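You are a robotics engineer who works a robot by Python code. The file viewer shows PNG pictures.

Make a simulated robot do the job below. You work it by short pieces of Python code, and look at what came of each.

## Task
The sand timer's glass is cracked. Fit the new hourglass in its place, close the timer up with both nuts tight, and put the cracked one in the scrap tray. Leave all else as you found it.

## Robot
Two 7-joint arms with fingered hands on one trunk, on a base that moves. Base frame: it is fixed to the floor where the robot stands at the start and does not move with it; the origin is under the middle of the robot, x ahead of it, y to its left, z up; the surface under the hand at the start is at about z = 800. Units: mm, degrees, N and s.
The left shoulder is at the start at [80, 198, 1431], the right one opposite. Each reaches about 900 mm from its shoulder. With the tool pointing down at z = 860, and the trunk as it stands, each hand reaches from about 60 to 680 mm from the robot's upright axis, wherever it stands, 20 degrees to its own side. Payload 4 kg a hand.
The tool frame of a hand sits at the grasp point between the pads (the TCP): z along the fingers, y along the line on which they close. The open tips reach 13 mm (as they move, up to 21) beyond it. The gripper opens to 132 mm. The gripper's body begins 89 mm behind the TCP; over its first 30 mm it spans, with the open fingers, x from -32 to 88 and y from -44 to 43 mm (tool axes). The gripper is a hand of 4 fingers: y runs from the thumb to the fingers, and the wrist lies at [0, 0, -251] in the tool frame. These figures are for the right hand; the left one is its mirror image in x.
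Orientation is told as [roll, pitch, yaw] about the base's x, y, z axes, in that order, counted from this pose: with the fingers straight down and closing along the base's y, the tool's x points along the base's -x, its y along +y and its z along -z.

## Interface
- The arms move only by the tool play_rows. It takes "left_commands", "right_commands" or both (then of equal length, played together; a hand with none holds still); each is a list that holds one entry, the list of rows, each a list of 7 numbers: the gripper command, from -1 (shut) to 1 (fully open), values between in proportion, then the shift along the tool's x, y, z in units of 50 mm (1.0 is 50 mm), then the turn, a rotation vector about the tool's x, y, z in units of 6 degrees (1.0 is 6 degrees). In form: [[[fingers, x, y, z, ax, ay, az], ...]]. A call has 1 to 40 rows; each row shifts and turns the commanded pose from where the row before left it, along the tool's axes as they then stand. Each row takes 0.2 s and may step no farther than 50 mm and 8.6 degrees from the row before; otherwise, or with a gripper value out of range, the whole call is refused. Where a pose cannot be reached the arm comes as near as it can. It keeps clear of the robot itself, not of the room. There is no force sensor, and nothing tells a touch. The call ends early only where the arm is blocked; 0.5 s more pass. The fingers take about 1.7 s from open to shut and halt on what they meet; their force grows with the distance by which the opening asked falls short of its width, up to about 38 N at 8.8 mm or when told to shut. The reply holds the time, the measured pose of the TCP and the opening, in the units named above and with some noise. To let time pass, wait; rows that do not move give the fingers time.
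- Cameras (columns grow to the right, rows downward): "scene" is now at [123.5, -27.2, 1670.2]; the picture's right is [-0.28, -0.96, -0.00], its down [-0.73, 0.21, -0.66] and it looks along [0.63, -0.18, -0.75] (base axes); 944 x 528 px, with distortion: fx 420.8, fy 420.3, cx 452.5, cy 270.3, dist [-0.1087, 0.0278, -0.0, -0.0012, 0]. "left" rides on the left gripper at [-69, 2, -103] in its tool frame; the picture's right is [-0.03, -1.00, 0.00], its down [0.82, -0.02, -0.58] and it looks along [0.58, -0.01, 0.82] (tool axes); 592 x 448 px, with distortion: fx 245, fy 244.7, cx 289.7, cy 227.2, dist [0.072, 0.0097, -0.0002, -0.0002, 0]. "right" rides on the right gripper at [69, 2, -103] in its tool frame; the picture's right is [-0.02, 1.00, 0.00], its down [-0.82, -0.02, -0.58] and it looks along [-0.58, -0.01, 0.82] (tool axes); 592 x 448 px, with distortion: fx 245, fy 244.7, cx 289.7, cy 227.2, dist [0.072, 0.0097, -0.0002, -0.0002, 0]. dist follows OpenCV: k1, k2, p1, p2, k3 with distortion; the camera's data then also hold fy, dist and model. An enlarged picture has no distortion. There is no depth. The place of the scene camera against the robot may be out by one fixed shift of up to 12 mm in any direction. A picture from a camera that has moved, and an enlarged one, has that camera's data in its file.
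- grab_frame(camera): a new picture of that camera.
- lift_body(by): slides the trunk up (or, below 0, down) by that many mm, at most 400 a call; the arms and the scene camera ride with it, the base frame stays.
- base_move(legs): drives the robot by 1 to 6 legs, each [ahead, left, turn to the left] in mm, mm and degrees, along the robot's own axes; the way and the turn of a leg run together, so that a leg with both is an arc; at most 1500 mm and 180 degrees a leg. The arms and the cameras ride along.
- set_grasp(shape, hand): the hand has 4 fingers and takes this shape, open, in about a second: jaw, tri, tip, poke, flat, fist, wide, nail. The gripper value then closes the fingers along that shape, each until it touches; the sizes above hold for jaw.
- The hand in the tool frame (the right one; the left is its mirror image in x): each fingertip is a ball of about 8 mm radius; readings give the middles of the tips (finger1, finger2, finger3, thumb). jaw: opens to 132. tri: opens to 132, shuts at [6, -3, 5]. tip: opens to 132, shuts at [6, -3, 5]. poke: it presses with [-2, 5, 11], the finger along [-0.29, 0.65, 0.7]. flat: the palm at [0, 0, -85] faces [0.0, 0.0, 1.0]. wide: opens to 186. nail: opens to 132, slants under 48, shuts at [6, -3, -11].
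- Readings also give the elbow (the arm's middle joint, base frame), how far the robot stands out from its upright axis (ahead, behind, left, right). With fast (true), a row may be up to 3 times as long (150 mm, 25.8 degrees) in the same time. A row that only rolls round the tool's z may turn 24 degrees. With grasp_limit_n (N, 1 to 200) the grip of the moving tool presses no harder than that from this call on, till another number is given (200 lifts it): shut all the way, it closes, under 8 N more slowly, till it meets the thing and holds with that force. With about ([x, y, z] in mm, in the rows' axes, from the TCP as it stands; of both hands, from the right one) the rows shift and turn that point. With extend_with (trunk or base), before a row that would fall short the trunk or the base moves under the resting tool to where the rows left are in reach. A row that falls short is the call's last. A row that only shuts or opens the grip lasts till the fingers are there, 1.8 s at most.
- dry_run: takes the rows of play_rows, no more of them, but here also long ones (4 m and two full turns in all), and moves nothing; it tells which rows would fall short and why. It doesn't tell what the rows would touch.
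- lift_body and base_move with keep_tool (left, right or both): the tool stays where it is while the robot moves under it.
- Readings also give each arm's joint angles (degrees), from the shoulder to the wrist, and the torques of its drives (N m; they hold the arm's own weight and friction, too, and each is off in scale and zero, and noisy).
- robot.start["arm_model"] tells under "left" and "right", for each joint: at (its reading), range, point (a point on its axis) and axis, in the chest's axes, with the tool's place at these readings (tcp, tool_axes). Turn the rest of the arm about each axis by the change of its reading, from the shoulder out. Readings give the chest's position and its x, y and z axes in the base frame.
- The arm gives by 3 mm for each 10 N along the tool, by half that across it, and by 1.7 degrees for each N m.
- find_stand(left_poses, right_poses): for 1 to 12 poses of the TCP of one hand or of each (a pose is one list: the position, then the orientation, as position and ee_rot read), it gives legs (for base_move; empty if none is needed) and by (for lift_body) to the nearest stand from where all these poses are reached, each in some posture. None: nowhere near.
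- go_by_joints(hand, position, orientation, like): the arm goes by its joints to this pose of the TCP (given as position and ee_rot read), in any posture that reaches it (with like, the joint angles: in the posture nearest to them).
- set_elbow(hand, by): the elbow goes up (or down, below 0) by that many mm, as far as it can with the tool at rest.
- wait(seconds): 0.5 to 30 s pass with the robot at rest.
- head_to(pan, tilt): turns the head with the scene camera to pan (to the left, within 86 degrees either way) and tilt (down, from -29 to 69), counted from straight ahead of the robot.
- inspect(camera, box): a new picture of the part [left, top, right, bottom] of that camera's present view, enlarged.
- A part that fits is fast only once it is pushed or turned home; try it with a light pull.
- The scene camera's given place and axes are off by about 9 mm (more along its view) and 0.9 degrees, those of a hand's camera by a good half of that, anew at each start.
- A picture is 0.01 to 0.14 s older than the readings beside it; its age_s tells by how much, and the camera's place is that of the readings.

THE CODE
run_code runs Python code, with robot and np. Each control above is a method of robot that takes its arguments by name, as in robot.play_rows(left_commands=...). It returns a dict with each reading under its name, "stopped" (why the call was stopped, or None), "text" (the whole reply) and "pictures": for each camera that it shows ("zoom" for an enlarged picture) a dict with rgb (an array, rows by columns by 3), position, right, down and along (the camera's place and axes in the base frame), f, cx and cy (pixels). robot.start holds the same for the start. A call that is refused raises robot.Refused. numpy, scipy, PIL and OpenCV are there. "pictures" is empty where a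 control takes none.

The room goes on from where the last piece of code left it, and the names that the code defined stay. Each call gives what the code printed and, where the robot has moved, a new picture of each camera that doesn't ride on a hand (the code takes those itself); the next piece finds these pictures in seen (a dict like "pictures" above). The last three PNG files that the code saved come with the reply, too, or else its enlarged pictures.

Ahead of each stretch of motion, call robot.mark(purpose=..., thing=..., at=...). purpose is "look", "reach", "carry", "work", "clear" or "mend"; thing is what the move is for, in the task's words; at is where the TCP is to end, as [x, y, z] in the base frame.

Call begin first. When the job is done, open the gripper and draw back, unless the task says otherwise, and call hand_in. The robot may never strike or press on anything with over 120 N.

Request:
begin()

```text
The code runs in /workdir/runs/start0.
time_s: 0.0
left_position: [504.6, 40.0, 981.0]
left_ee_rot: [0.0, 0.1, 0.0]
left_opening: 131.6
left_shape: jaw
left_fingertips: [[-17.7, 74.0, 5.7], [17.5, 74.4, 4.4], [17.9, -74.5, 4.6], [-18.3, -74.7, 5.7]]
left_joint angles: [-20.3, 18.8, 6.7, 89.5, 115.1, 153.6, -134.6]
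left_joint torques: [0.14, 12.23, 10.01, 6.42, 0.05, -0.03, 0.18]
left_elbow: [228.8, 141.9, 1133.3]
right_position: [367.0, -275.8, 979.7]
right_ee_rot: [0.0, -0.1, 0.0]
right_opening: 131.7
right_shape: jaw
right_fingertips: [[17.9, 73.9, 5.0], [-18.0, 73.8, 4.6], [-17.7, -73.7, 4.9], [17.9, -74.0, 5.3]]
right_joint angles: [15.3, -40.8, 66.3, 83.3, 53.7, -139.7, -51.6]
right_joint torques: [-0.06, 4.15, 10.44, 6.49, -0.03, -0.12, -0.06]
right_elbow: [75.7, -194.9, 1168.2]
trunk travel left (down, up): [-840.0, 0.0]
robot x, y, heading: [1.3, 2.2, -0.0]
stands out: [599.0, 275.0, 284.0, 359.0]
chest position: [1.8, -0.2, 1430.2]
chest axes: [[1.0, 0.0, -0.0017], [0.0, 1.0, 0.0006], [0.0017, -0.0006, 1.0]]
head pan, tilt: [-16.1, 48.9]
at 0 s; pictures: scene
```

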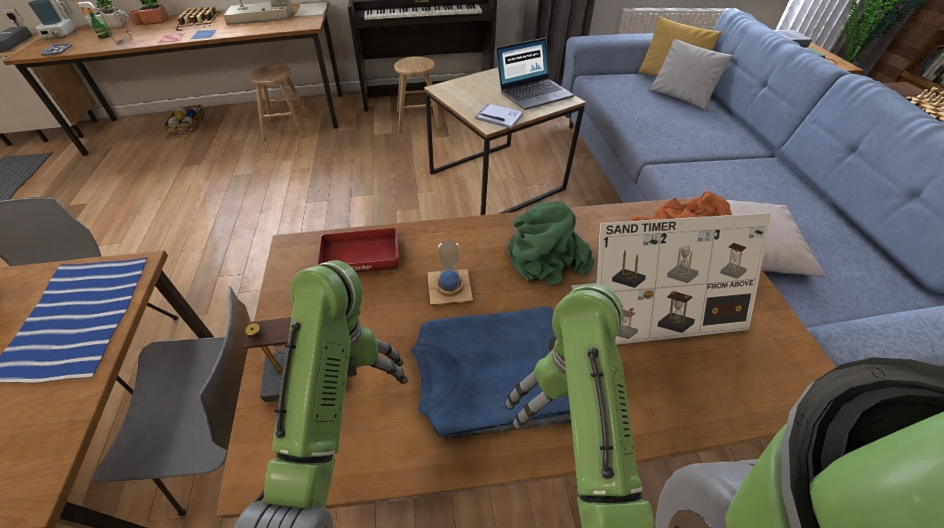

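```python
from PIL import Image
import cv2, json
print(robot.start.keys())
print(robot.start['arm_model'])
def save(p,name):
    Image.fromarray(p['rgb']).save(name)
r=robot.inspect(camera='scene',box=[590,205,780,350]); save(r['pictures']['zoom'],'card.png'); print({k:v for k,v in r['pictures']['zoom'].items() if k!='rgb'}, r['pictures']['zoom']['rgb'].shape)
r=robot.inspect(camera='scene',box=[220,290,400,420]); save(r['pictures']['zoom'],'timer.png')
r=robot.inspect(camera='scene',box=[310,210,490,320]); save(r['pictures']['zoom'],'new.png')
```

```text
dict_keys(['stopped', 'text', 'time_s', 'left_position', 'left_ee_rot', 'left_opening', 'left_shape', 'left_fingertips', 'left_joint angles', 'left_joint torques', 'left_elbow', 'right_position', 'right_ee_rot', 'right_opening', 'right_shape', 'right_fingertips', 'right_joint angles', 'right_joint torques', 'right_elbow', 'trunk travel left (down, up)', 'robot x, y, heading', 'stands out', 'chest position', 'chest axes', 'head pan, tilt', 'pictures', 'arm_model'])
{'left': {'at': [-20.33, 18.79, 6.67, 89.54, 115.08, 153.63, -134.57], 'range': [[-107.0, 107.0], [-66.0, 124.0], [-26.0, 95.0], [2.0, 147.0], [-164.0, 164.0], [-164.0, 164.0], [-172.0, 172.0]], 'point': [[77.3, 198.4, 100.2], [77.5, 198.4, 0.2], [128.5, 179.5, -158.7], [226.9, 143.0, -294.7], [324.2, 107.0, -285.9], [500.4, 41.7, -197.9], [500.6, 41.6, -267.9]], 'axis': [[-0.0017, 0.0006, 1.0], [-0.3474, -0.9377, -0.0001], [-0.3474, -0.9377, -0.0001], [-0.3474, -0.9377, -0.0001], [-0.8492, 0.3147, -0.4242], [-0.6091, 0.6172, 0.4981], [-0.0027, 0.0007, 1.0]], 'slides': [False, False, False, False, False, False, False], 'tcp': [501.0, 41.5, -449.2], 'tool_axes': [[-1.0, -0.0001, -0.0027], [-0.0001, 1.0, -0.0007], [0.0027, -0.0007, -1.0]]}, 'right': {'at': [15.32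, -40.8, 66.31, 83.34, 53.68, -139.68, -51.64], 'range': [[-107.0, 107.0], [-66.0, 124.0], [-26.0, 95.0], [2.0, 147.0], [-164.0, 164.0], [-164.0, 164.0], [-172.0, 172.0]], 'point': [[77.3, -196.6, 100.4], [77.5, -196.7, 0.4], [-28.1, -167.8, -126.9], [73.2, -195.6, -262.8], [173.6, -223.1, -265.2], [362.9, -274.9, -197.7], [363.1, -275.0, -267.7]], 'axis': [[0.0017, -0.0006, -1.0], [-0.2642, -0.9645, 0.0001], [-0.2642, -0.9645, 0.0001], [-0.2642, -0.9645, 0.0001], [0.9122, -0.2498, 0.3249], [0.5394, -0.6795, -0.4973], [0.0032, -0.0016, -1.0]], 'slides': [False, False, False, False, False, False, False], 'tcp': [363.7, -275.3, -449.1], 'tool_axes': [[-1.0, -0.0005, -0.0032], [-0.0005, 1.0, -0.0016], [0.0032, -0.0016, -1.0]]}}
{'position': array([ 123.5,  -27.2, 1670.2]), 'right': array([-2.776e-01, -9.607e-01, -1.000e-04]), 'down': array([-0.7251,  0.2095, -0.656 ]), 'along': array([ 0.6303, -0.182 , -0.7547]), 'f': 1414.2, 'cx': -352.7, 'cy': 235.3, 'age_s': 0.018} (523, 944, 3)
at 0 s; pictures: card.png, timer.png, new.png
```

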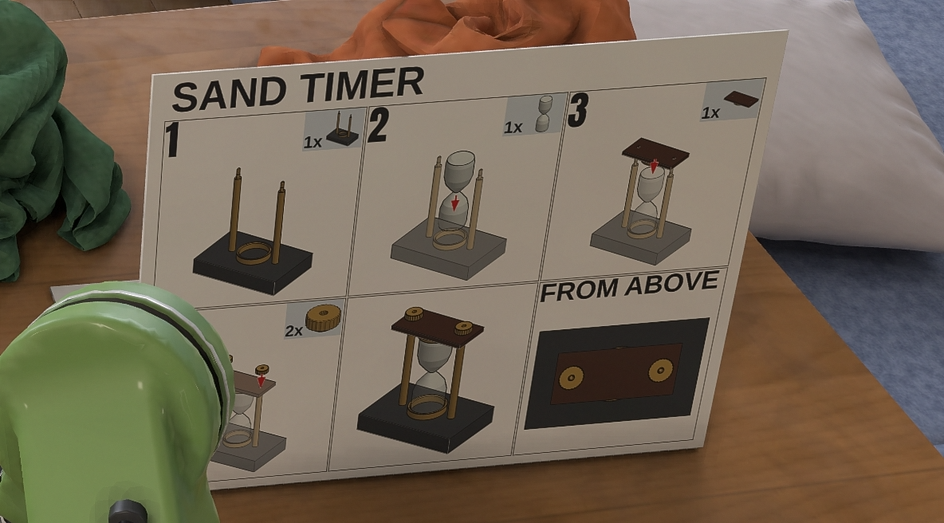

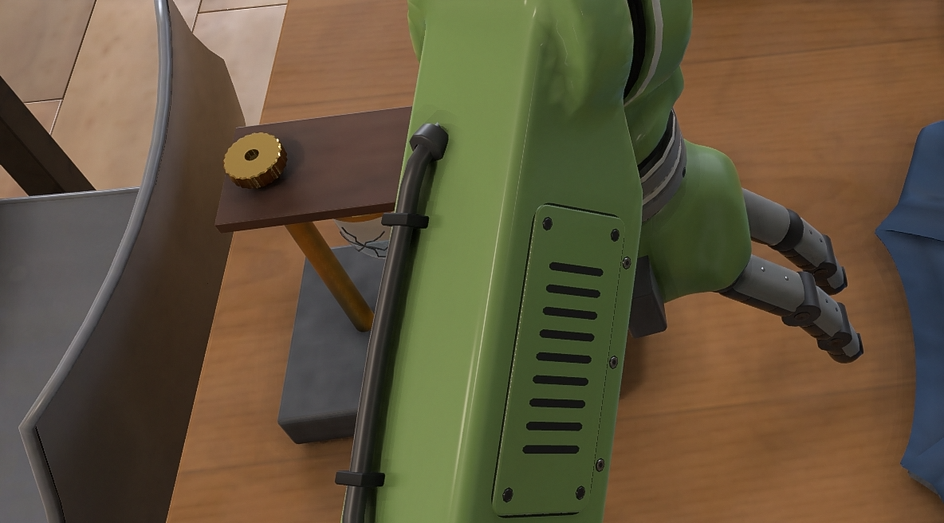

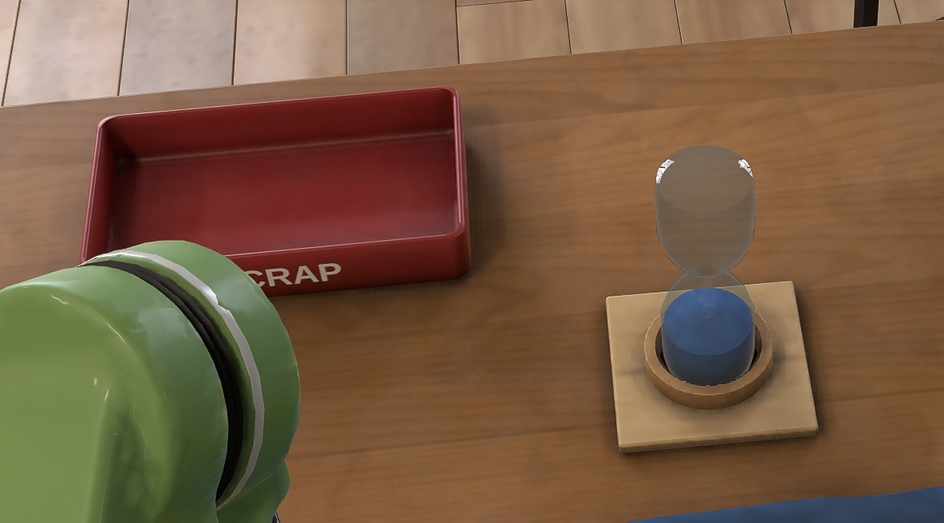

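```python
def cam(p): return {k:v for k,v in p.items() if k!='rgb'}
L0=robot.grab_frame(camera='left')['pictures']['left']; save(L0,'L0.png'); print(cam(L0))
R0=robot.grab_frame(camera='right')['pictures']['right']; save(R0,'R0.png'); print(cam(R0))
S0=robot.grab_frame(camera='scene')['pictures']['scene']; print(cam(S0))
r=robot.inspect(camera='scene',box=[640,275,765,345]); save(r['pictures']['zoom'],'card2.png')
```

```text
{'position': array([ 573.6,   42.3, 1081.3]), 'right': array([ 2.550e-02, -9.997e-01, -7.000e-04]), 'down': array([-0.8151, -0.0212,  0.5789]), 'along': array([-0.5787, -0.0141, -0.8154]), 'f': 245.0, 'cx': 289.7, 'cy': 227.2, 'fy': 244.7, 'dist': array([ 0.072 ,  0.0097, -0.0002, -0.0002,  0.    ]), 'model': 'radial', 'age_s': 0.04}
{'position': array([ 296.8, -275.1, 1083.2]), 'right': array([ 2.600e-02,  9.997e-01, -8.000e-04]), 'down': array([ 0.8157, -0.0208,  0.5781]), 'along': array([ 0.5779, -0.0157, -0.816 ]), 'f': 245.0, 'cx': 289.7, 'cy': 227.2, 'fy': 244.7, 'dist': array([ 0.072 ,  0.0097, -0.0002, -0.0002,  0.    ]), 'model': 'radial', 'age_s': 0.02}
{'position': array([ 123.5,  -27.2, 1670.2]), 'right': array([-2.776e-01, -9.607e-01, -1.000e-04]), 'down': array([-0.7251,  0.2095, -0.656 ]), 'along': array([ 0.6303, -0.182 , -0.7547]), 'f': 420.8, 'cx': 452.5, 'cy': 270.3, 'fy': 420.3, 'dist': array([-0.1087,  0.0278, -0.    , -0.0012,  0.    ]), 'model': 'radial', 'age_s': 0.018}
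at 0 s; pictures: L0.png, R0.png, card2.png
```

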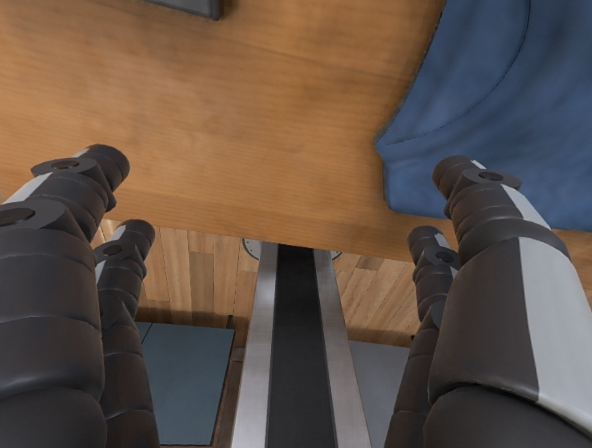

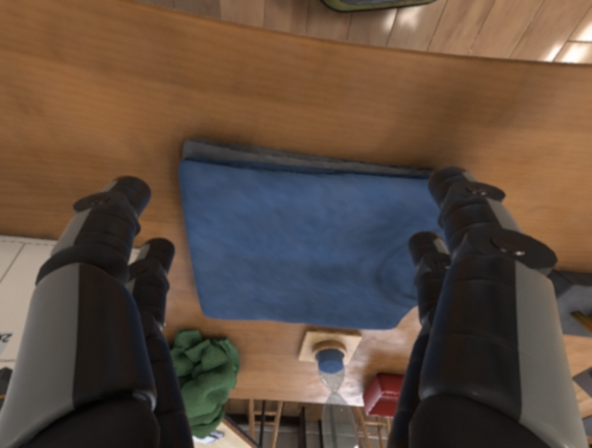

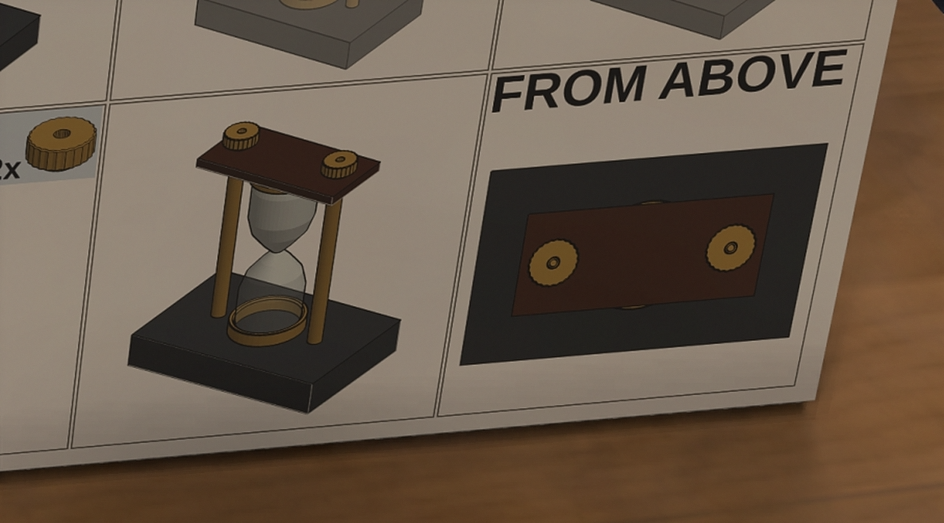

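```python
from scipy.spatial.transform import Rotation as Rot
def ray(p,u,v):
    f=p['f']; fy=p.get('fy',f)
    if 'dist' in p and p['dist'] is not None:
        K=np.array([[f,0,p['cx']],[0,fy,p['cy']],[0,0,1.]])
        xy=cv2.undistortPointsIter(np.array([[[u,v]]],float),K,np.array(p['dist'],float),None,None,(3,100,1e-9))[0,0]
    else: xy=np.array([(u-p['cx'])/f,(v-p['cy'])/fy])
    d=xy[0]*np.array(p['right'])+xy[1]*np.array(p['down'])+np.array(p['along'])
    return np.array(p['position'],float), d/np.linalg.norm(d)
def onz(p,u,v,z):
    o,d=ray(p,u,v); return o+d*(z-o[2])/d[2]
def proj(p,X):
    X=np.atleast_2d(np.array(X,float))-np.array(p['position'])
    x=X@np.array(p['right']); y=X@np.array(p['down']); z=X@np.array(p['along'])
    x=x/z;y=y/z
    if 'dist' in p and p['dist'] is not None:
        k1,k2,p1,p2,k3=p['dist']; r2=x*x+y*y; s=1+k1*r2+k2*r2*r2+k3*r2**3
        x,y=x*s+2*p1*x*y+p2*(r2+2*x*x), y*s+p1*(r2+2*y*y)+2*p2*x*y
    return np.stack([x*p['f']+p['cx'],y*p.get('fy',p['f'])+p['cy']],1).squeeze()
def tri(obs):
    A=np.zeros((3,3));b=np.zeros(3);rs=[]
    for p,u,v in obs:
        o,d=ray(p,u,v);M=np.eye(3)-np.outer(d,d);A+=M;b+=M@o;rs.append((o,M))
    X=np.linalg.solve(A,b)
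    return X,[round(float(np.linalg.norm(M@(X-o))),2) for o,M in rs]
np.set_printoptions(precision=1,suppress=True)
def zoom(c,box,name=None):
    p=robot.inspect(camera=c,box=[float(x) for x in box])['pictures']['zoom']
    if name: save(p,name)
    return p
Zt=zoom('scene',[220,290,400,420]); Zn=zoom('scene',[310,210,490,320])
for n,(u,v) in dict(base_near_left_bottom=(297,443),base_near_right_bottom=(665,332)).items(): print(n,onz(Zt,u,v,800))
for z in (940,960,980): print('nut',z,onz(Zt,251,154,z))
for n,(u,v) in dict(a=(620,452),b=(817,435),c=(793,283),d=(607,297)).items(): print(n,onz(Zn,u,v,805))
for n,(u,v) in dict(a=(100,120),b=(457,88),c=(468,232),d=(80,265)).items(): print('tray',n,onz(Zn,u,v,840))
for n,(u,v) in dict(tl=(273,235),bl=(218,520),tr=(730,198),br=(835,365),shirt1=(412,347),shirt2=(440,437),shirt3=(422,322),shirt4=(552,307)).items(): print(n,onz(S0,u,v,800))
ZL=zoom('left',[100,0,300,150],'ZL.png')
ZR=zoom('right',[280,310,440,448],'ZR.png')
ZR2=zoom('right',[492,240,592,400],'ZR2.png')
```

```text
base_near_left_bottom [595.3 267.6 800. ]
base_near_right_bottom [605.8  60.6 800. ]
nut 940 [693.6 245.9 940. ]
nut 960 [678.  238.4 960. ]
nut 980 [662.3 230.9 980. ]
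a [ 747.5 -149.8  805. ]
b [ 728.7 -255.9  805. ]
c [ 837.4 -276.4  805. ]
d [ 857.1 -169.7  805. ]
tray a [1048.7   95.5  840. ]
tray b [1016.6 -116.4  840. ]
tray c [897.1 -99.4 840. ]
tray d [932.9 115.5 840. ]
tl [1136.5  244.   800. ]
bl [372.2 361.1 800. ]
tr [  901.7 -1241.9   800. ]
br [  289.7 -1059.4   800. ]
shirt1 [644.9 -77.7 800. ]
shirt2 [418.9 -85.8 800. ]
shirt3 [ 707.8 -117.2  800. ]
shirt4 [ 659.4 -447.6  800. ]
at 0 s; pictures: ZL.png, ZR.png, ZR2.png
```

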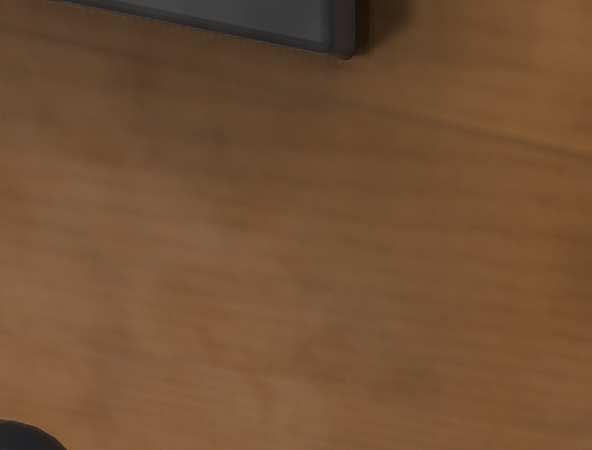

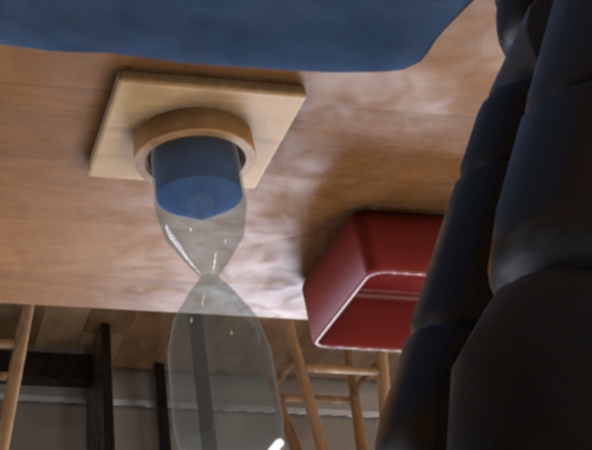

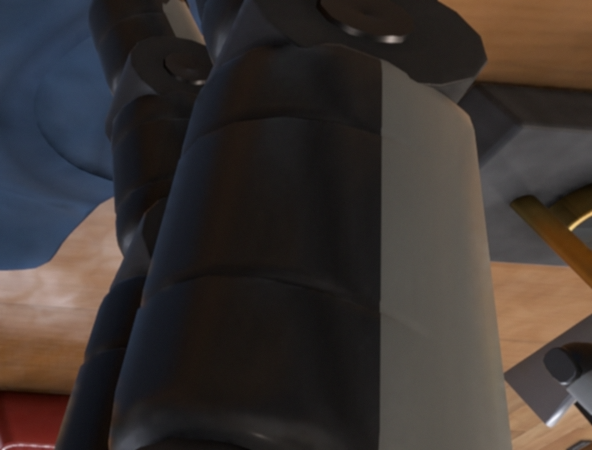

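```python
def height_above(p,u,v,xy):
    o,d=ray(p,u,v); t=np.dot(np.array(xy)-o[:2],d[:2])/np.dot(d[:2],d[:2]); X=o+t*d
    return X
c=onz(Zt,297,443,800); print('corner',c, height_above(Zt,279,419,c[:2]))
for zb in (825,830,835):
    f=onz(Zt,366,323,zb); print(f,height_above(Zt,251,154,f[:2]))
print('corner L',onz(ZL,350,57,800))
print('tri corner',tri([(ZL,350,57),(Zt,660,335)]))
print('stand corner',tri([(Zn,620,447),(ZR,305,92)]),tri([(Zn,817,430),(ZR,119,72)]),tri([(Zn,793,283),(ZR,90,175)]))
print('neck',tri([(Zn,706,272),(ZR,208,277)]))
g=tri([(Zn,706,272),(ZR,208,277)])[0]
print('top',height_above(Zn,705,180,g[:2]))
print(robot.find_stand(left_poses=[[660,240,990,0,0,0],[660,100,990,0,0,0],[660,170,1080,0,0,0],[520,200,810,0,0,0]],right_poses=[[660,170,950,0,0,0],[660,170,1100,0,0,0],[793,-213,950,0,0,0],[793,-213,1000,0,0,0],[960,-30,950,0,0,0]])['text'])
```

```text
corner [595.3 267.6 800. ] [595.7 267.  830.4]
[645.1 222.  825. ] [ 644.9  222.5 1002.4]
[642.  220.6 830. ] [ 641.8  221.1 1006.3]
[639.  219.1 835. ] [ 638.7  219.6 1010.3]
corner L [588.3 103.8 800. ]
tri corner (array([581.6,  75.1, 852.2]), [17.33, 17.33])
stand corner (array([ 744.6, -149.6,  813.9]), [0.33, 0.33]) (array([ 726.2, -254.2,  812.4]), [0.81, 0.81]) (array([ 825.7, -271.3,  818.3]), [1.32, 1.32])
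neck (array([ 788.7, -210.7,  888.7]), [0.34, 0.34])
top [ 788.8 -210.4  958.1]
legs: None
by: None
at 0 s; pictures: scene
```

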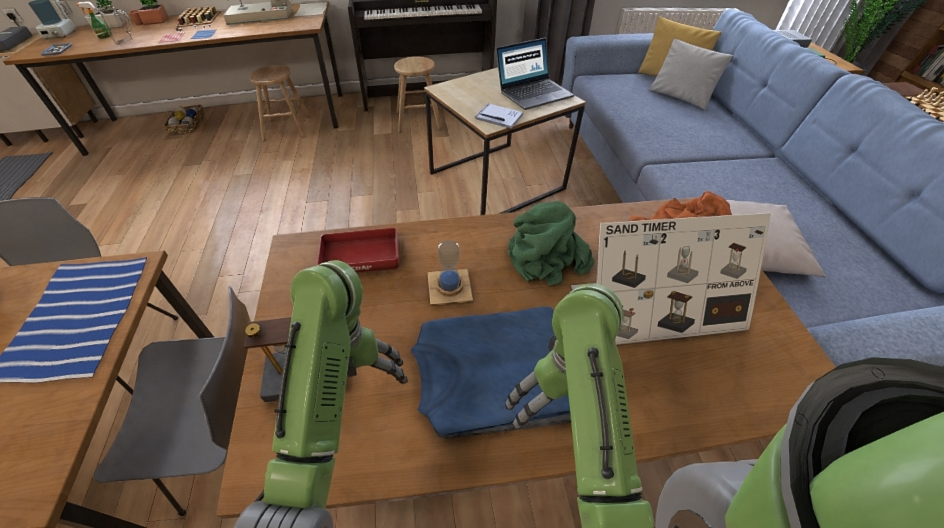

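```python
R0m=np.array([[-1,0,0],[0,1,0],[0,0,-1.]])
def Rof(e): return Rot.from_euler('xyz',e,degrees=True).as_matrix()@R0m
def eof(R): return Rot.from_matrix(R@R0m.T).as_euler('xyz',degrees=True)
def fs(l=None,r=None):
    kw={}
    if l: kw['left_poses']=l
    if r: kw['right_poses']=r
    x=robot.find_stand(**kw); return x['text'].replace('\n',' ')
Lp=[[642,221,1000,0,0,0],[642,140,1000,0,0,0],[642,180,1080,0,0,0],[520,200,810,0,0,0]]
print(fs(Lp))
print(fs(Lp,[[642,180,950,0,0,0],[642,180,1100,0,0,0]]))
print(fs(Lp,[[642,180,950,0,0,0],[793,-213,950,0,0,0],[793,-213,1000,0,0,0]]))
print(fs(None,[[642,180,950,0,0,0],[793,-213,950,0,0,0],[793,-213,1000,0,0,0]]))
print(fs(None,[[960,-30,950,0,0,0]]))
print(fs(None,[[960,-30,900,0,-45,0]]))
print(fs(Lp,[[642,180,950,0,-45,0],[793,-213,950,0,-45,0],[960,-30,950,0,-45,0]]))
print(fs(Lp,[[642,180,950,0,-45,45],[793,-213,950,0,-45,0],[960,-30,950,0,-45,0]]))
print(Rof([0,-45,0]))
```

```text
legs: [[75.0, 0.0, 0.0]] by: 0.0
legs: [[225.0, 225.0, 0.0]] by: 0.0
legs: [[375.0, 150.0, 0.0]] by: 0.0
legs: [[225.0, 0.0, 0.0]] by: -100.0
legs: [[375.0, 150.0, 0.0]] by: -100.0
legs: [[225.0, 75.0, 0.0]] by: -200.0
legs: [[300.0, 150.0, 0.0]] by: 0.0
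legs: [[300.0, 75.0, 0.0]] by: 0.0
[[-0.7  0.   0.7]
 [ 0.   1.   0. ]
 [-0.7  0.  -0.7]]
at 0 s; pictures: scene
```

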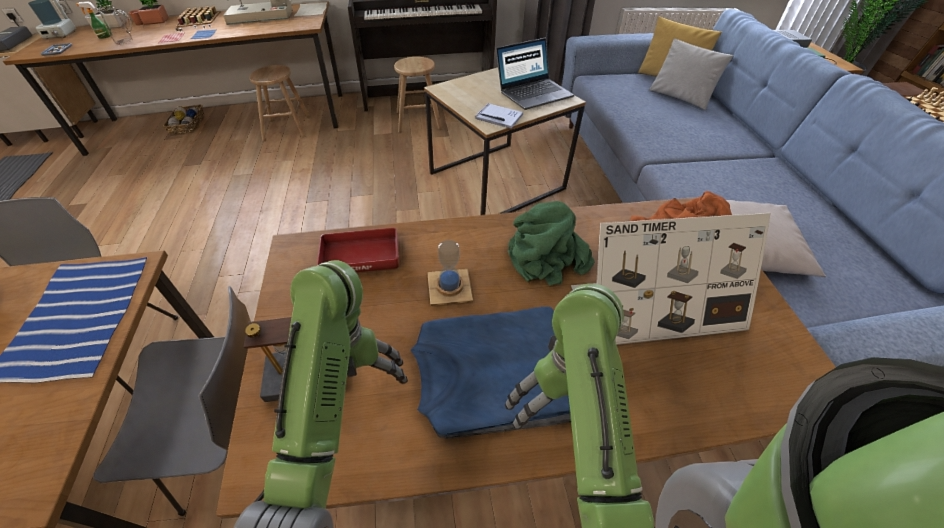

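```python
from scipy.optimize import least_squares
AM=robot.start['arm_model']
def fk(h,q,allp=False):
    m=AM[h]; R=np.eye(3); t=np.zeros(3); pts=[]
    for i in range(7):
        p=np.array(m['point'][i]); a=np.array(m['axis'][i]); a=a/np.linalg.norm(a)
        pts.append(R@p+t)
        Ri=Rot.from_rotvec(a*np.radians(q[i]-m['at'][i])).as_matrix()
        t=R@(p-Ri@p)+t; R=R@Ri
    P=R@np.array(m['tcp'])+t; Rt=R@np.array(m['tool_axes']).T
    return (P,Rt,pts) if allp else (P,Rt)
def ik(h,P,R,stand=(0,0,0,0),q0=None,margin=3):
    # stand x,y,heading,lift
    Rb=Rot.from_euler('z',stand[2],degrees=True).as_matrix()
    Pc=Rb.T@(np.array(P,float)-np.array([stand[0],stand[1],1430+stand[3]])); Rc=Rb.T@R
    rg=np.array(AM[h]['range']); q0=np.array(AM[h]['at'] if q0 is None else q0,float)
    q0=np.clip(q0,rg[:,0]+margin+.1,rg[:,1]-margin-.1)
    def f(q):
        p,r=fk(h,q); return np.r_[p-Pc,Rot.from_matrix(r@Rc.T).as_rotvec()*300,0.003*(q-q0)]
    s=least_squares(f,q0,bounds=(rg[:,0]+margin,rg[:,1]-margin))
    return s.x,np.linalg.norm(s.fun[:6])
for u,v in [(110,219),(250,238),(400,260),(590,275)]: print(onz(L0,u,v,800))
for u,v in [(160,5),(300,36),(450,55),(590,64)]: print(onz(R0,u,v,800))
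for u,v in [(330,507),(480,487),(660,459),(760,437)]: print(onz(S0,u,v,800))
for u,v in [(272,238),(250,330),(228,440),(219,510)]: print('left edge',onz(S0,u,v,800))
for u,v in [(273,235),(420,221),(600,204)]: print('far edge',onz(S0,u,v,800))
print('base front',[onz(R0,380,10,z) for z in (100,200,300)])
ZL=zoom('left',[200,220,400,448],'ZL.png')
ZR=zoom('right',[290,0,470,80],'ZR.png')
```

```text
[381.1 276.  800. ]
[353.2  94.5 800. ]
[ 316.8 -132.8  800. ]
[ 299.8 -401.6  800. ]
[ 270.3 -381.4  800. ]
[ 289.6 -266.   800. ]
[ 309.8 -130.4  800. ]
[327.5 -10.9 800. ]
[343.7 150.1 800. ]
[ 302.2 -134.3  800. ]
[ 241.6 -502.6  800. ]
[ 209.2 -741.4  800. ]
left edge [1123.9  246.9  800. ]
left edge [800.6 303.1 800. ]
left edge [527.  346.2 800. ]
left edge [390.  359.8 800. ]
far edge [1136.5  244.   800. ]
far edge [1070.  -197.1  800. ]
far edge [ 991.2 -775.2  800. ]
base front [array([226.6, -11.7, 100. ]), array([233.7, -38.5, 200. ]), array([240.9, -65.3, 300. ])]
at 0 s; pictures: ZL.png, ZR.png
```

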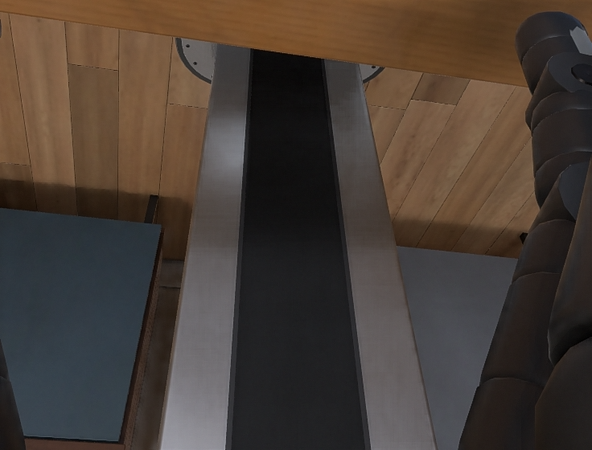

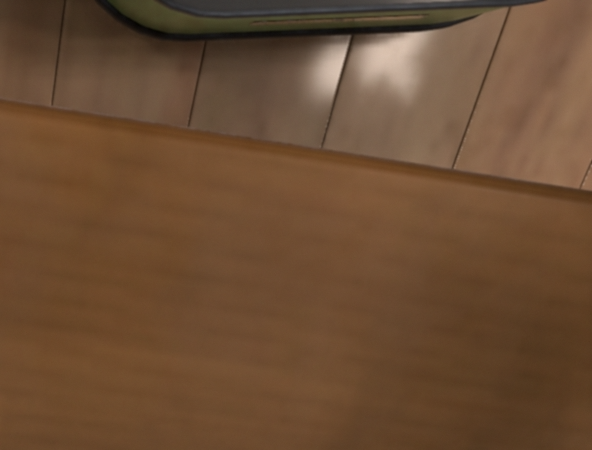

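```python
def Rlean(az,tilt,flip=1):
    # fingers point down, leaning so that they point toward azimuth az; closing line horizontal
    return Rot.from_euler('z',az,degrees=True).as_matrix()@Rof([0,-tilt,0])@(np.eye(3) if flip==1 else np.diag([-1,-1,1.]))
for st in [(200,0,0,0),(250,0,0,0),(250,-30,0,0),(280,-30,0,0)]:
    print(st)
    for P in [(642,221,1000),(642,221,1060),(642,221,1100),(635,140,1000),(635,140,1060),(520,200,810),(520,280,1060)]:
        q,e=ik('left',P,Rof([0,0,0]),st); print('  L',P,q,round(e,1))
    for P,az,t in [((640,180,955),81,0),((640,180,955),81,30),((640,180,1000),81,30),((789,-211,940),0,30),((789,-211,1000),0,30),((960,-30,940),15,30),((960,-30,1000),15,30),((960,-30,940),15,40)]:
        q,e=ik('right',P,Rlean(az,t),st); print('  R',P,az,t,q,round(e,1))
```

```text
(200, 0, 0, 0)
  L (642, 221, 1000) [   3.6  -14.3   45.9   85.7  108.5  161.  -165.1] 0.0
  L (642, 221, 1060) [   3.6  -27.    78.1   66.1  108.5  161.  -165.1] 0.0
  L (642, 221, 1100) [   3.6  -31.1   92.    57.   108.5  161.  -165.1] 5.4
  L (635, 140, 1000) [  -9.3  -15.1   46.4   85.9  108.5  161.  -152.2] 0.0
  L (635, 140, 1060) [  -9.3  -27.9   78.6   66.5  108.5  161.  -152.2] 0.0
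  L (520, 200, 810) [   0.4  -14.9   -3.8  108.7  144.7  109.5 -125.7] 0.0
  L (520, 280, 1060) [  18.3  -63.    91.2   84.9  119.   148.8 -169. ] 2.5
  R (640, 180, 955) 81 0 [ -46.1   21.    31.6   45.3   41.6 -121.1  -83.3] 0.0
  R (640, 180, 955) 81 30 [ -36.4   -3.4   39.9   64.5   49.7  -95.1 -105.8] 0.0
  R (640, 180, 1000) 81 30 [ -36.4   -4.2   44.6   67.4   53.1 -103.6  -99.6] 0.0
  R (789, -211, 940) 0 30 [  2.1 -12.8  43.3  69.5  25.  -83.  -68.3] 0.0
  R (789, -211, 1000) 0 30 [  2.1 -14.1  49.3  73.9  29.7 -94.8 -63.5] 0.0
  R (960, -30, 940) 15 30 [-13.5  49.5   2.9  27.1  16.6 -58.  -76.5] 0.0
  R (960, -30, 1000) 15 30 [-13.5  40.9  15.9  35.3  21.3 -73.2 -71.3] 0.0
  R (960, -30, 940) 15 40 [-13.4  34.   13.3  35.9  14.8 -50.4 -79.1] 0.0
(250, 0, 0, 0)
  L (642, 221, 1000) [   4.1  -27.    51.8   92.3  108.5  161.  -165.7] 0.0
  L (642, 221, 1060) [   4.1  -41.6   83.3   75.4  108.5  161.  -165.6] 0.0
  L (642, 221, 1100) [   4.1  -46.3   92.    73.4  108.5  161.  -165.6] 14.9
  L (635, 140, 1000) [ -10.7  -27.5   52.    92.7  108.5  161.  -150.8] 0.0
  L (635, 140, 1060) [ -10.7  -42.2   83.5   76.   108.5  161.  -150.8] 0.0
  L (520, 200, 810) [   0.6  -22.9   -4.6  115.2  146.3  106.2 -124.2] 0.0
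  L (520, 280, 1060) [  18.3  -63.    72.5  106.3  116.8  149.9 -169. ] 26.6
  R (640, 180, 955) 81 0 [ -50.4   10.8   38.9   51.1   44.4 -125.8  -76.3] 0.0
  R (640, 180, 955) 81 30 [ -40.8  -12.6   43.6   71.6   47.9  -95.1 -101.1] 0.0
  R (640, 180, 1000) 81 30 [ -40.8  -13.4   48.2   74.6   51.5 -103.8  -95. ] 0.0
  R (789, -211, 940) 0 30 [  2.4 -23.9  46.3  78.5  25.6 -84.2 -68.2] 0.0
  R (789, -211, 1000) 0 30 [  2.4 -25.1  52.1  83.3  30.5 -96.4 -63.1] 0.0
  R (960, -30, 940) 15 30 [-14.7  26.1  22.   41.7  19.6 -70.4 -70.9] 0.0
  R (960, -30, 1000) 15 30 [-14.7  23.   29.6  46.7  23.8 -82.3 -66.7] 0.0
  R (960, -30, 940) 15 40 [-14.7  16.5  25.6  47.7  15.9 -58.3 -74.8] 0.0
(250, -30, 0, 0)
  L (642, 221, 1000) [   9.5  -27.4   53.7   90.2  110.5  158.8 -169. ] 0.0
  L (642, 221, 1060) [   9.5  -41.5   84.7   73.5  110.5  158.8 -169. ] 0.0
  L (642, 221, 1100) [   8.8  -45.4   92.    72.4  109.   160.2 -169. ] 16.2
  L (635, 140, 1000) [  -5.3  -28.4   52.2   93.5  108.5  161.  -156.3] 0.0
  L (635, 140, 1060) [  -5.3  -43.4   83.7   76.9  108.5  161.  -156.3] 0.0
  L (520, 200, 810) [   9.4  -22.6   -4.5  114.8  146.2  106.4 -133.2] 0.0
  L (520, 280, 1060) [  23.5  -63.    76.4  100.6  120.7  144.3 -169. ] 36.8
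  R (640, 180, 955) 81 0 [ -52.5   17.7   34.3   46.7   42.4 -122.5  -76.1] 0.0
  R (640, 180, 955) 81 30 [-44.   -7.9  42.   67.8  45.7 -92.9 -99.3] 0.0
  R (640, 180, 1000) 81 30 [ -44.    -8.7   46.6   70.8   49.1 -101.5  -93.4] 0.0
  R (789, -211, 940) 0 30 [ -2.7 -24.   46.4  78.3  22.9 -84.1 -62.9] 0.0
  R (789, -211, 1000) 0 30 [ -2.7 -25.2  52.3  83.2  27.9 -96.4 -58.2] 0.0
  R (960, -30, 940) 15 30 [-17.8  29.2  19.8  39.6  17.3 -68.9 -67.7] 0.0
  R (960, -30, 1000) 15 30 [-17.8  25.7  27.8  44.9  21.7 -81.1 -63.8] 0.0
  R (960, -30, 940) 15 40 [-18.   19.1  23.9  45.9  12.8 -57.3 -70.7] 0.0
(280, -30, 0, 0)
  L (642, 221, 1000) [  10.5  -34.5   55.7   95.   111.5  157.7 -169. ] 0.0
  L (642, 221, 1060) [  10.5  -50.1   86.3   80.   111.5  157.7 -169. ] 0.0
  L (642, 221, 1100) [   9.5  -54.4   92.    81.5  109.6  159.4 -169. ] 18.3
  L (635, 140, 1000) [  -5.8  -34.6   52.6   99.2  108.5  161.  -155.7] 0.0
  L (635, 140, 1060) [  -5.8  -51.1   84.    84.3  108.5  161.  -155.7] 0.0
  L (520, 200, 810) [  11.1  -27.3   -5.1  118.1  147.5  103.7 -133.6] 0.0
  L (520, 280, 1060) [  24.   -63.    63.8  114.5  120.   143.8 -169. ] 47.9
  R (640, 180, 955) 81 0 [ -55.3   12.3   38.2   49.7   43.9 -124.9  -72. ] 0.0
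  R (640, 180, 955) 81 30 [-47.1 -12.9  43.8  71.6  44.3 -92.6 -96.2] 0.0
  R (640, 180, 1000) 81 30 [ -47.1  -13.6   48.4   74.7   47.8 -101.4  -90.5] 0.0
  R (789, -211, 940) 0 30 [ -3.  -30.3  47.3  83.7  22.8 -84.2 -62.6] 0.0
  R (789, -211, 1000) 0 30 [ -3.  -31.5  53.   89.   27.9 -96.7 -57.8] 0.0
  R (960, -30, 940) 15 30 [-18.9  19.3  26.7  46.1  18.3 -73.4 -65.2] 0.0
  R (960, -30, 1000) 15 30 [-18.9  16.9  33.8  50.8  22.7 -85.1 -61.3] 0.0
  R (960, -30, 940) 15 40 [-19.2  10.6  29.2  51.8  12.9 -60.6 -68.4] 0.0
at 0 s; pictures: none, as the robot has not moved
```

```python
from scipy.spatial.transform import Slerp
CMD={h:[np.array(robot.start[h+'_position'],float),Rof([0,0,0]),1.0] for h in ('left','right')}
LAST=[robot.start]
def show(r,hands=('left','right')):
    LAST[0]=r
    print('t',r.get('time_s'),'stopped',r.get('stopped'))
    for h in hands:
        print(h,r[h+'_position'],r[h+'_ee_rot'],'open',r[h+'_opening'],'| cmd',CMD[h][0],eof(CMD[h][1]))
        print('   q',r[h+'_joint angles'],'tq',r[h+'_joint torques']); print('   tips',r[h+'_fingertips'])
def seg(P0,R0,P1,R1,step=35.,astep=7.5,n=None,ease=True):
    d=np.linalg.norm(P1-P0); rv=Rot.from_matrix(R0.T@R1).as_rotvec(); a=np.degrees(np.linalg.norm(rv))
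    if n is None: n=max(1,int(np.ceil(max(d/step,a/astep)-1e-6)))
    return [(P0+(P1-P0)*(i/n),R0@Rot.from_rotvec(rv*i/n).as_matrix()) for i in range(1,n+1)]
def torows(h,poses,grips):
    P,R,_=CMD[h]; rows=[]
    for (P1,R1),g in zip(poses,grips):
        s=R.T@(P1-P)/50; rv=np.degrees(Rot.from_matrix(R.T@R1).as_rotvec())/6
        rows.append([float(g)]+[float(x) for x in s]+[float(x) for x in rv]); P,R=P1,R1
    return rows
def plan(h,wps):
    # wps: list of dict(P,R,g,step,astep,n)
    P,R,g=CMD[h]; poses=[];grips=[]
    for w in wps:
        P1=np.array(w.get('P',P),float); R1=w.get('R',R); g1=w.get('g',g)
        s=seg(P,R,P1,R1,w.get('step',35.),w.get('astep',7.5),w.get('n'))
        poses+=s; grips+=[g1]*len(s) if not w.get('ramp') else list(np.linspace(g,g1,len(s)+1)[1:])
        P,R,g=P1,R1,g1
    return poses,grips
def play(left=None,right=None,dry=False,quiet=False,**kw):
    pl={h:(w if isinstance(w,tuple) else plan(h,w)) for h,w in (('left',left),('right',right)) if w is not None}
    n=max(len(p[0]) for p in pl.values())
    for h,(po,gr) in pl.items():
        while len(po)<n: po.append(po[-1]); gr.append(gr[-1])
    args={h+'_commands':[torows(h,*pl[h])] for h in pl}
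    if dry:
        r=robot.dry_run(**args); print(n,'rows:',r['text']); return r
    r=robot.play_rows(**args,**kw)
    for h in pl: CMD[h]=[pl[h][0][-1][0].copy(),pl[h][0][-1][1].copy(),pl[h][1][-1]]
    LAST[0]=r
    if not quiet or r['stopped']: show(r,list(pl))
    if r['stopped']: print(r['text'])
    return r
def gop(w): return w/66.-1
w=[dict(P=[470,100,1050],R=Rof([0,0,10])),dict(P=[442,215,1070],R=Rof([0,0,25]))]
play(left=w,dry=True)
```

```text
7 rows: every row is in reach
left fingertips at the last pose, as now bent (base frame): [[426.0, 291.0, 1064.0], [393.0, 275.0, 1064.0], [456.0, 141.0, 1064.0], [488.0, 156.0, 1064.0]]
at 0 s; pictures: scene
```

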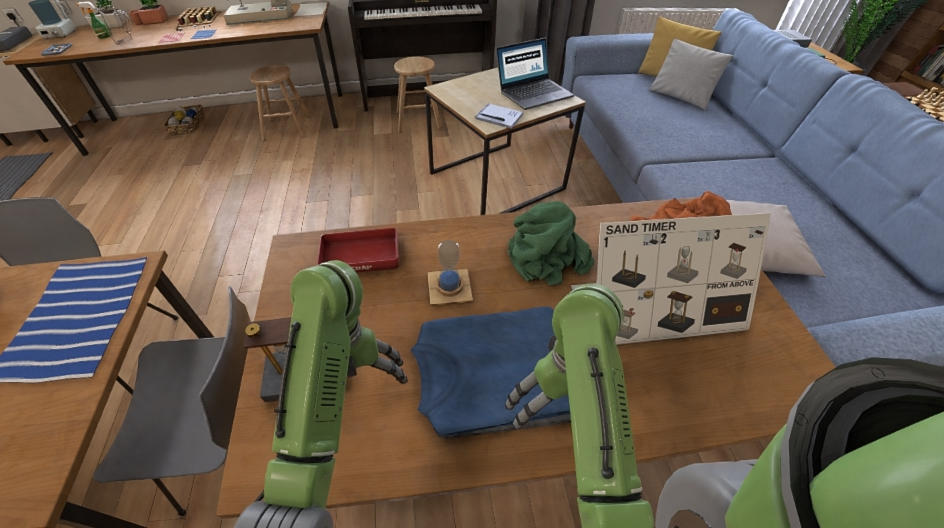

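```python
robot.mark(purpose='reach',thing='first nut',at=[442,215,1070])
r=play(left=[dict(P=[470,100,1050],R=Rof([0,0,5])),dict(P=[442,215,1070],R=Rof([0,0,10]))])
S1=robot.grab_frame(camera='scene')['pictures']['scene']
Zt1=zoom('scene',[220,300,380,410],'timer.png')
L1=robot.grab_frame(camera='left')['pictures']['left']; save(L1,'L1.png')
```

```text
t 2.7 stopped None
left [440.1, 217.0, 1069.2] [0.1, 0.0, 10.0] open 131.6 | cmd [ 442.  215. 1070.] [ 0.  0. 10.]
   q [3.1, -32.4, 87.1, 60.6, 114.2, 154.5, -148.8] tq [0.52, 6.49, 12.24, 6.25, -0.07, 0.11, 0.07]
   tips [[-17.7, 74.0, 5.7], [17.5, 74.4, 4.4], [17.9, -74.5, 4.6], [-18.3, -74.7, 5.7]]
at 3 s; pictures: scene, timer.png, L1.png
```

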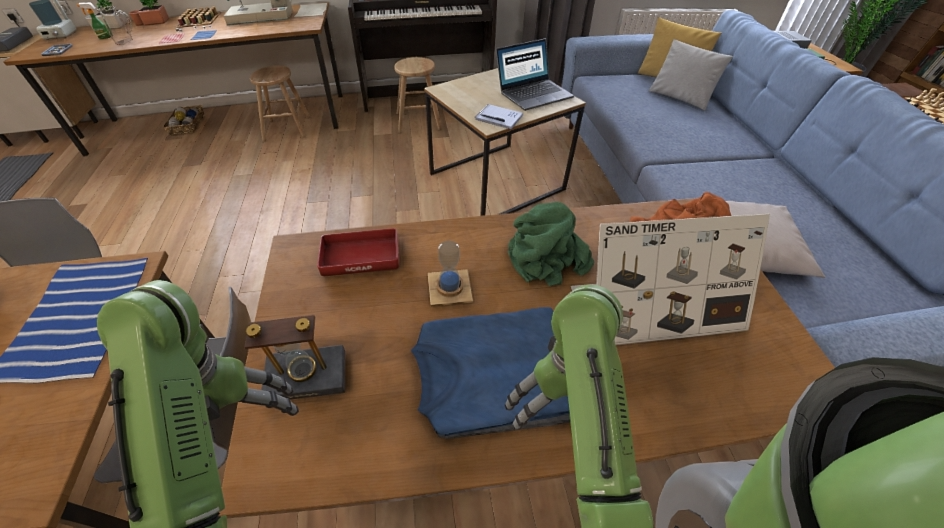

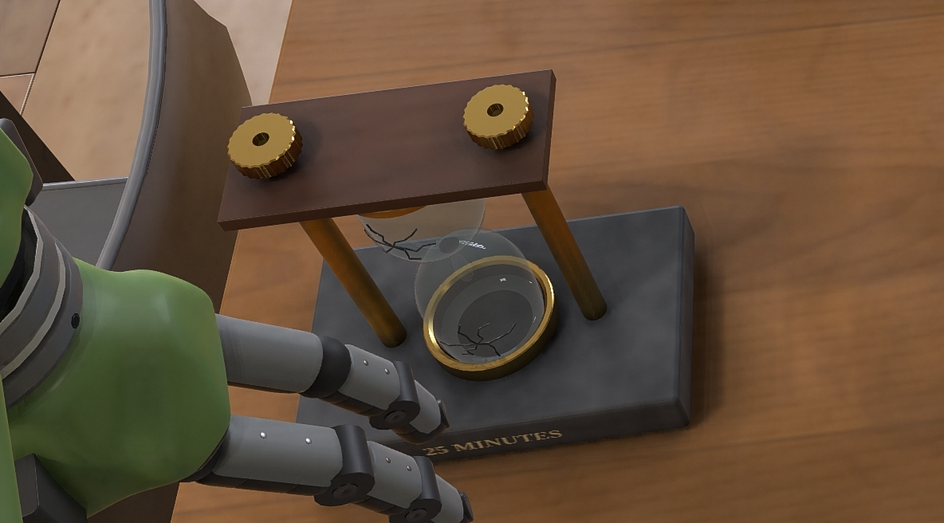

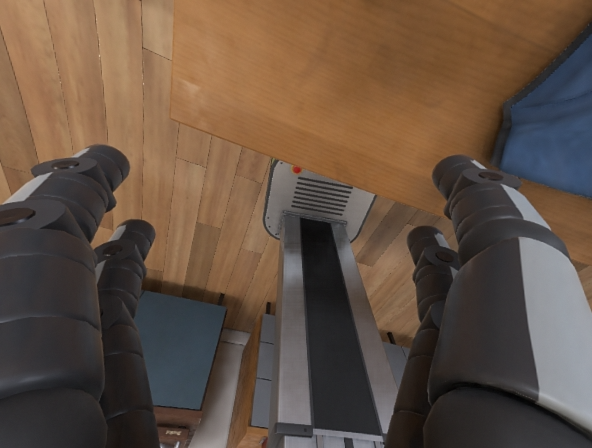

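```python
for z in (200,300,400): print(z,[onz(L1,u,v,z) for u,v in [(264,215),(377,197),(282,214),(346,222),(272,163)]])
print('table corner',onz(L1,171,118,800))
for zb in (830,):
    fL=onz(Zt1,394,337,zb); fR=onz(Zt1,595,310,zb); print(fL,fR,np.linalg.norm(fL-fR))
    print(height_above(Zt1,261,139,fL[:2]),height_above(Zt1,495,109,fR[:2]))
print('base top',[onz(Zt1,u,v,830) for u,v in [(683,207),(679,403),(297,445),(322,255)]])
print('base bottom',[onz(Zt1,u,v,800) for u,v in [(694,233),(690,425)]])
print('plate',[onz(Zt1,u,v,996) for u,v in [(243,107),(552,70),(545,180),(219,220)]])
print('nut',[onz(Zt1,u,v,1006) for u,v in [(228,143),(294,135),(463,113),(528,105)]])
ZZ=zoom('scene',[235,310,325,360],'timer2.png')
ZZ2=zoom('scene',[200,440,360,528],'leg.png')
```

```text
200 [array([-121.3,  226.9,  200. ]), array([  71.6, -251.7,  200. ]), array([-99. , 145.1, 200. ]), array([ -82.8, -162.5,  200. ]), array([134.6, 229.4, 200. ])]
300 [array([-56.6, 227.2, 300. ]), array([ 116.5, -202.1,  300. ]), array([-36.6, 153.9, 300. ]), array([ -22. , -122.1,  300. ]), array([173. , 229.5, 300. ])]
400 [array([  8.1, 227.6, 400. ]), array([ 161.4, -152.6,  400. ]), array([ 25.9, 162.6, 400. ]), array([ 38.7, -81.7, 400. ]), array([211.4, 229.5, 400. ])]
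table corner [398.7 376.1 800. ]
[642.  220.8 830. ] [629.7 126.1 830. ] 95.54180306138356
[ 641.9  221.  1005.4] [ 629.5  126.8 1006.4]
base top [array([676. ,  78.2, 830. ]), array([569.4,  91.9, 830. ]), array([597.8, 265. , 830. ]), array([698.3, 254.7, 830. ])]
base bottom [array([678.4,  78.2, 800. ]), array([572.4,  92.2, 800. ])]
plate [array([668.2, 232.3, 996. ]), array([651.2, 104.5, 996. ]), array([595.7, 111.1, 996. ]), array([613.2, 239.8, 996. ])]
nut [array([ 643.2,  233.8, 1006. ]), array([ 639.7,  207.7, 1006. ]), array([ 631.5,  139.9, 1006. ]), array([ 628. ,  113.5, 1006. ])]
at 3 s; pictures: timer2.png, leg.png
```

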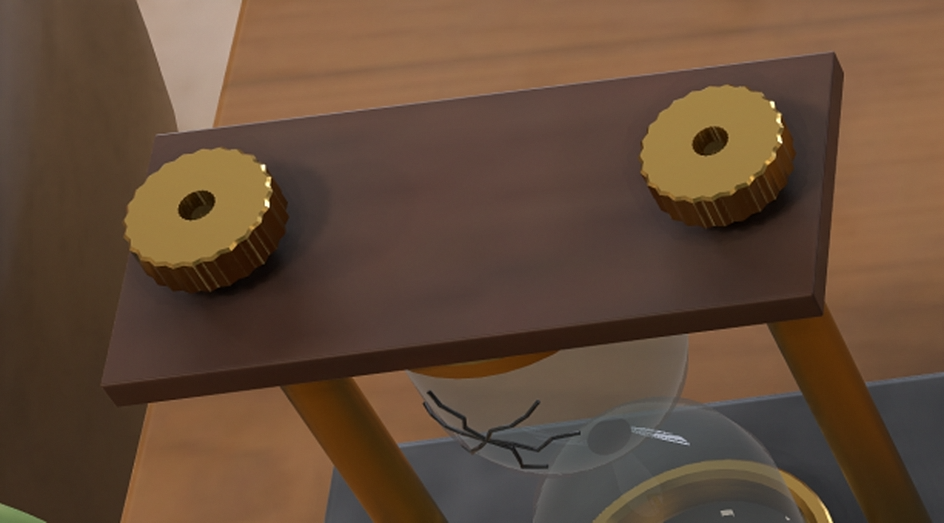

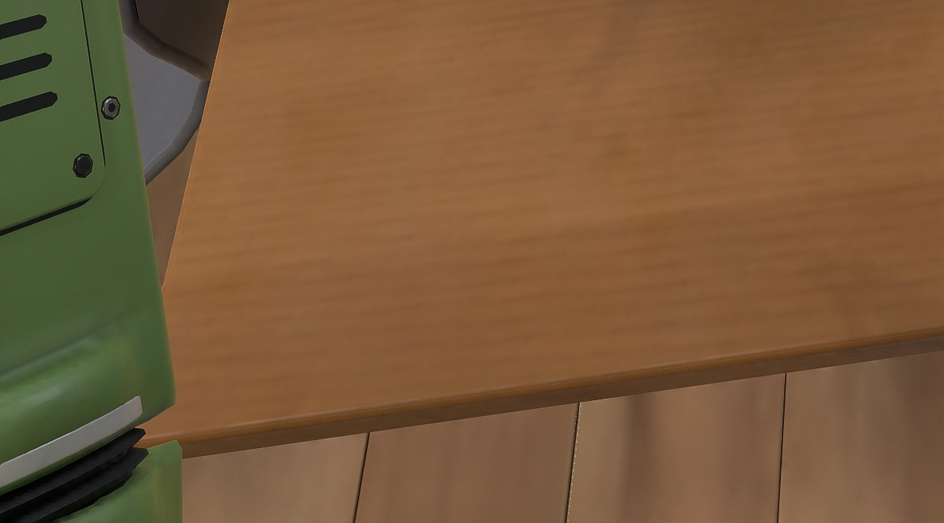

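```python
robot.mark(purpose='reach',thing='first nut',at=[640,217,1070])
r=robot.base_move(legs=[[200,0,0]]); print(r['text'])
r=robot.head_to(pan=10,tilt=62)
r=robot.set_grasp(shape='tri',hand='left'); print(r['text'])
S2=robot.grab_frame(camera='scene')['pictures']['scene']
L2=robot.grab_frame(camera='left')['pictures']['left']; save(L2,'L2.png')
R2=robot.grab_frame(camera='right')['pictures']['right']; save(R2,'R2.png')
```

```text
time_s: 5.1
left_position: [641.8, 216.7, 1067.7]
left_ee_rot: [0.1, 0.1, 9.9]
left_opening: 131.6
left_shape: jaw
left_fingertips: [[-17.7, 74.0, 5.7], [17.5, 74.4, 4.4], [17.9, -74.5, 4.6], [-18.3, -74.7, 5.7]]
left_joint angles: [3.1, -32.4, 87.1, 60.5, 114.2, 154.5, -148.9]
left_joint torques: [0.23, 6.4, 12.26, 6.5, -0.12, 0.08, 0.08]
left_elbow: [347.4, 199.8, 1226.7]
right_position: [569.8, -276.3, 977.8]
right_ee_rot: [0.0, 0.1, 0.0]
right_opening: 131.7
right_shape: jaw
right_fingertips: [[17.9, 73.9, 5.0], [-18.0, 73.8, 4.6], [-17.7, -73.7, 4.9], [17.9, -74.0, 5.3]]
right_joint angles: [15.3, -40.4, 65.7, 83.2, 53.4, -139.2, -51.9]
right_joint torques: [0.4, 3.55, 10.49, 6.43, 0.02, -0.15, -0.12]
right_elbow: [276.3, -196.6, 1169.6]
trunk travel left (down, up): [-842.0, -2.0]
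robot x, y, heading: [202.4, -0.1, -0.1]
stands out: [537.0, 275.0, 304.0, 359.0]
chest position: [203.5, 1.1, 1432.8]
chest axes: [[1.0, -0.0013, -0.0031], [0.0013, 1.0, 0.0001], [0.0031, -0.0001, 1.0]]
head pan, tilt: [-16.1, 48.9]
time_s: 7.3
left_position: [640.8, 216.3, 1070.1]
left_ee_rot: [0.1, 0.0, 9.9]
left_opening: 131.6
left_shape: tri
left_fingertips: [[-17.7, 74.0, 5.7], [17.5, 74.4, 4.4], [17.9, -74.5, 4.6], [-18.3, -74.7, 5.7]]
left_joint angles: [3.1, -32.4, 87.1, 60.6, 114.2, 154.5, -148.9]
left_joint torques: [-0.01, 6.09, 12.13, 6.58, -0.01, 0.0, 0.16]
left_elbow: [347.4, 199.8, 1226.7]
right_position: [566.9, -275.9, 977.9]
right_ee_rot: [0.0, 0.0, 0.0]
right_opening: 131.7
right_shape: jaw
right_fingertips: [[17.9, 73.9, 5.0], [-18.0, 73.8, 4.6], [-17.7, -73.7, 4.9], [17.9, -74.0, 5.3]]
right_joint angles: [15.3, -40.4, 65.7, 83.2, 53.3, -139.2, -52.0]
right_joint torques: [0.04, 3.53, 10.45, 6.5, -0.09, -0.11, -0.09]
right_elbow: [274.6, -197.8, 1169.3]
trunk travel left (down, up): [-842.0, -2.0]
robot x, y, heading: [202.2, -0.1, -0.1]
stands out: [535.0, 275.0, 304.0, 359.0]
chest position: [202.1, -0.7, 1432.8]
chest axes: [[1.0, -0.0014, -0.0014], [0.0014, 1.0, 0.0001], [0.0014, -0.0001, 1.0]]
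head pan, tilt: [10.0, 62.1]
at 7 s; pictures: scene, L2.png, R2.png
```

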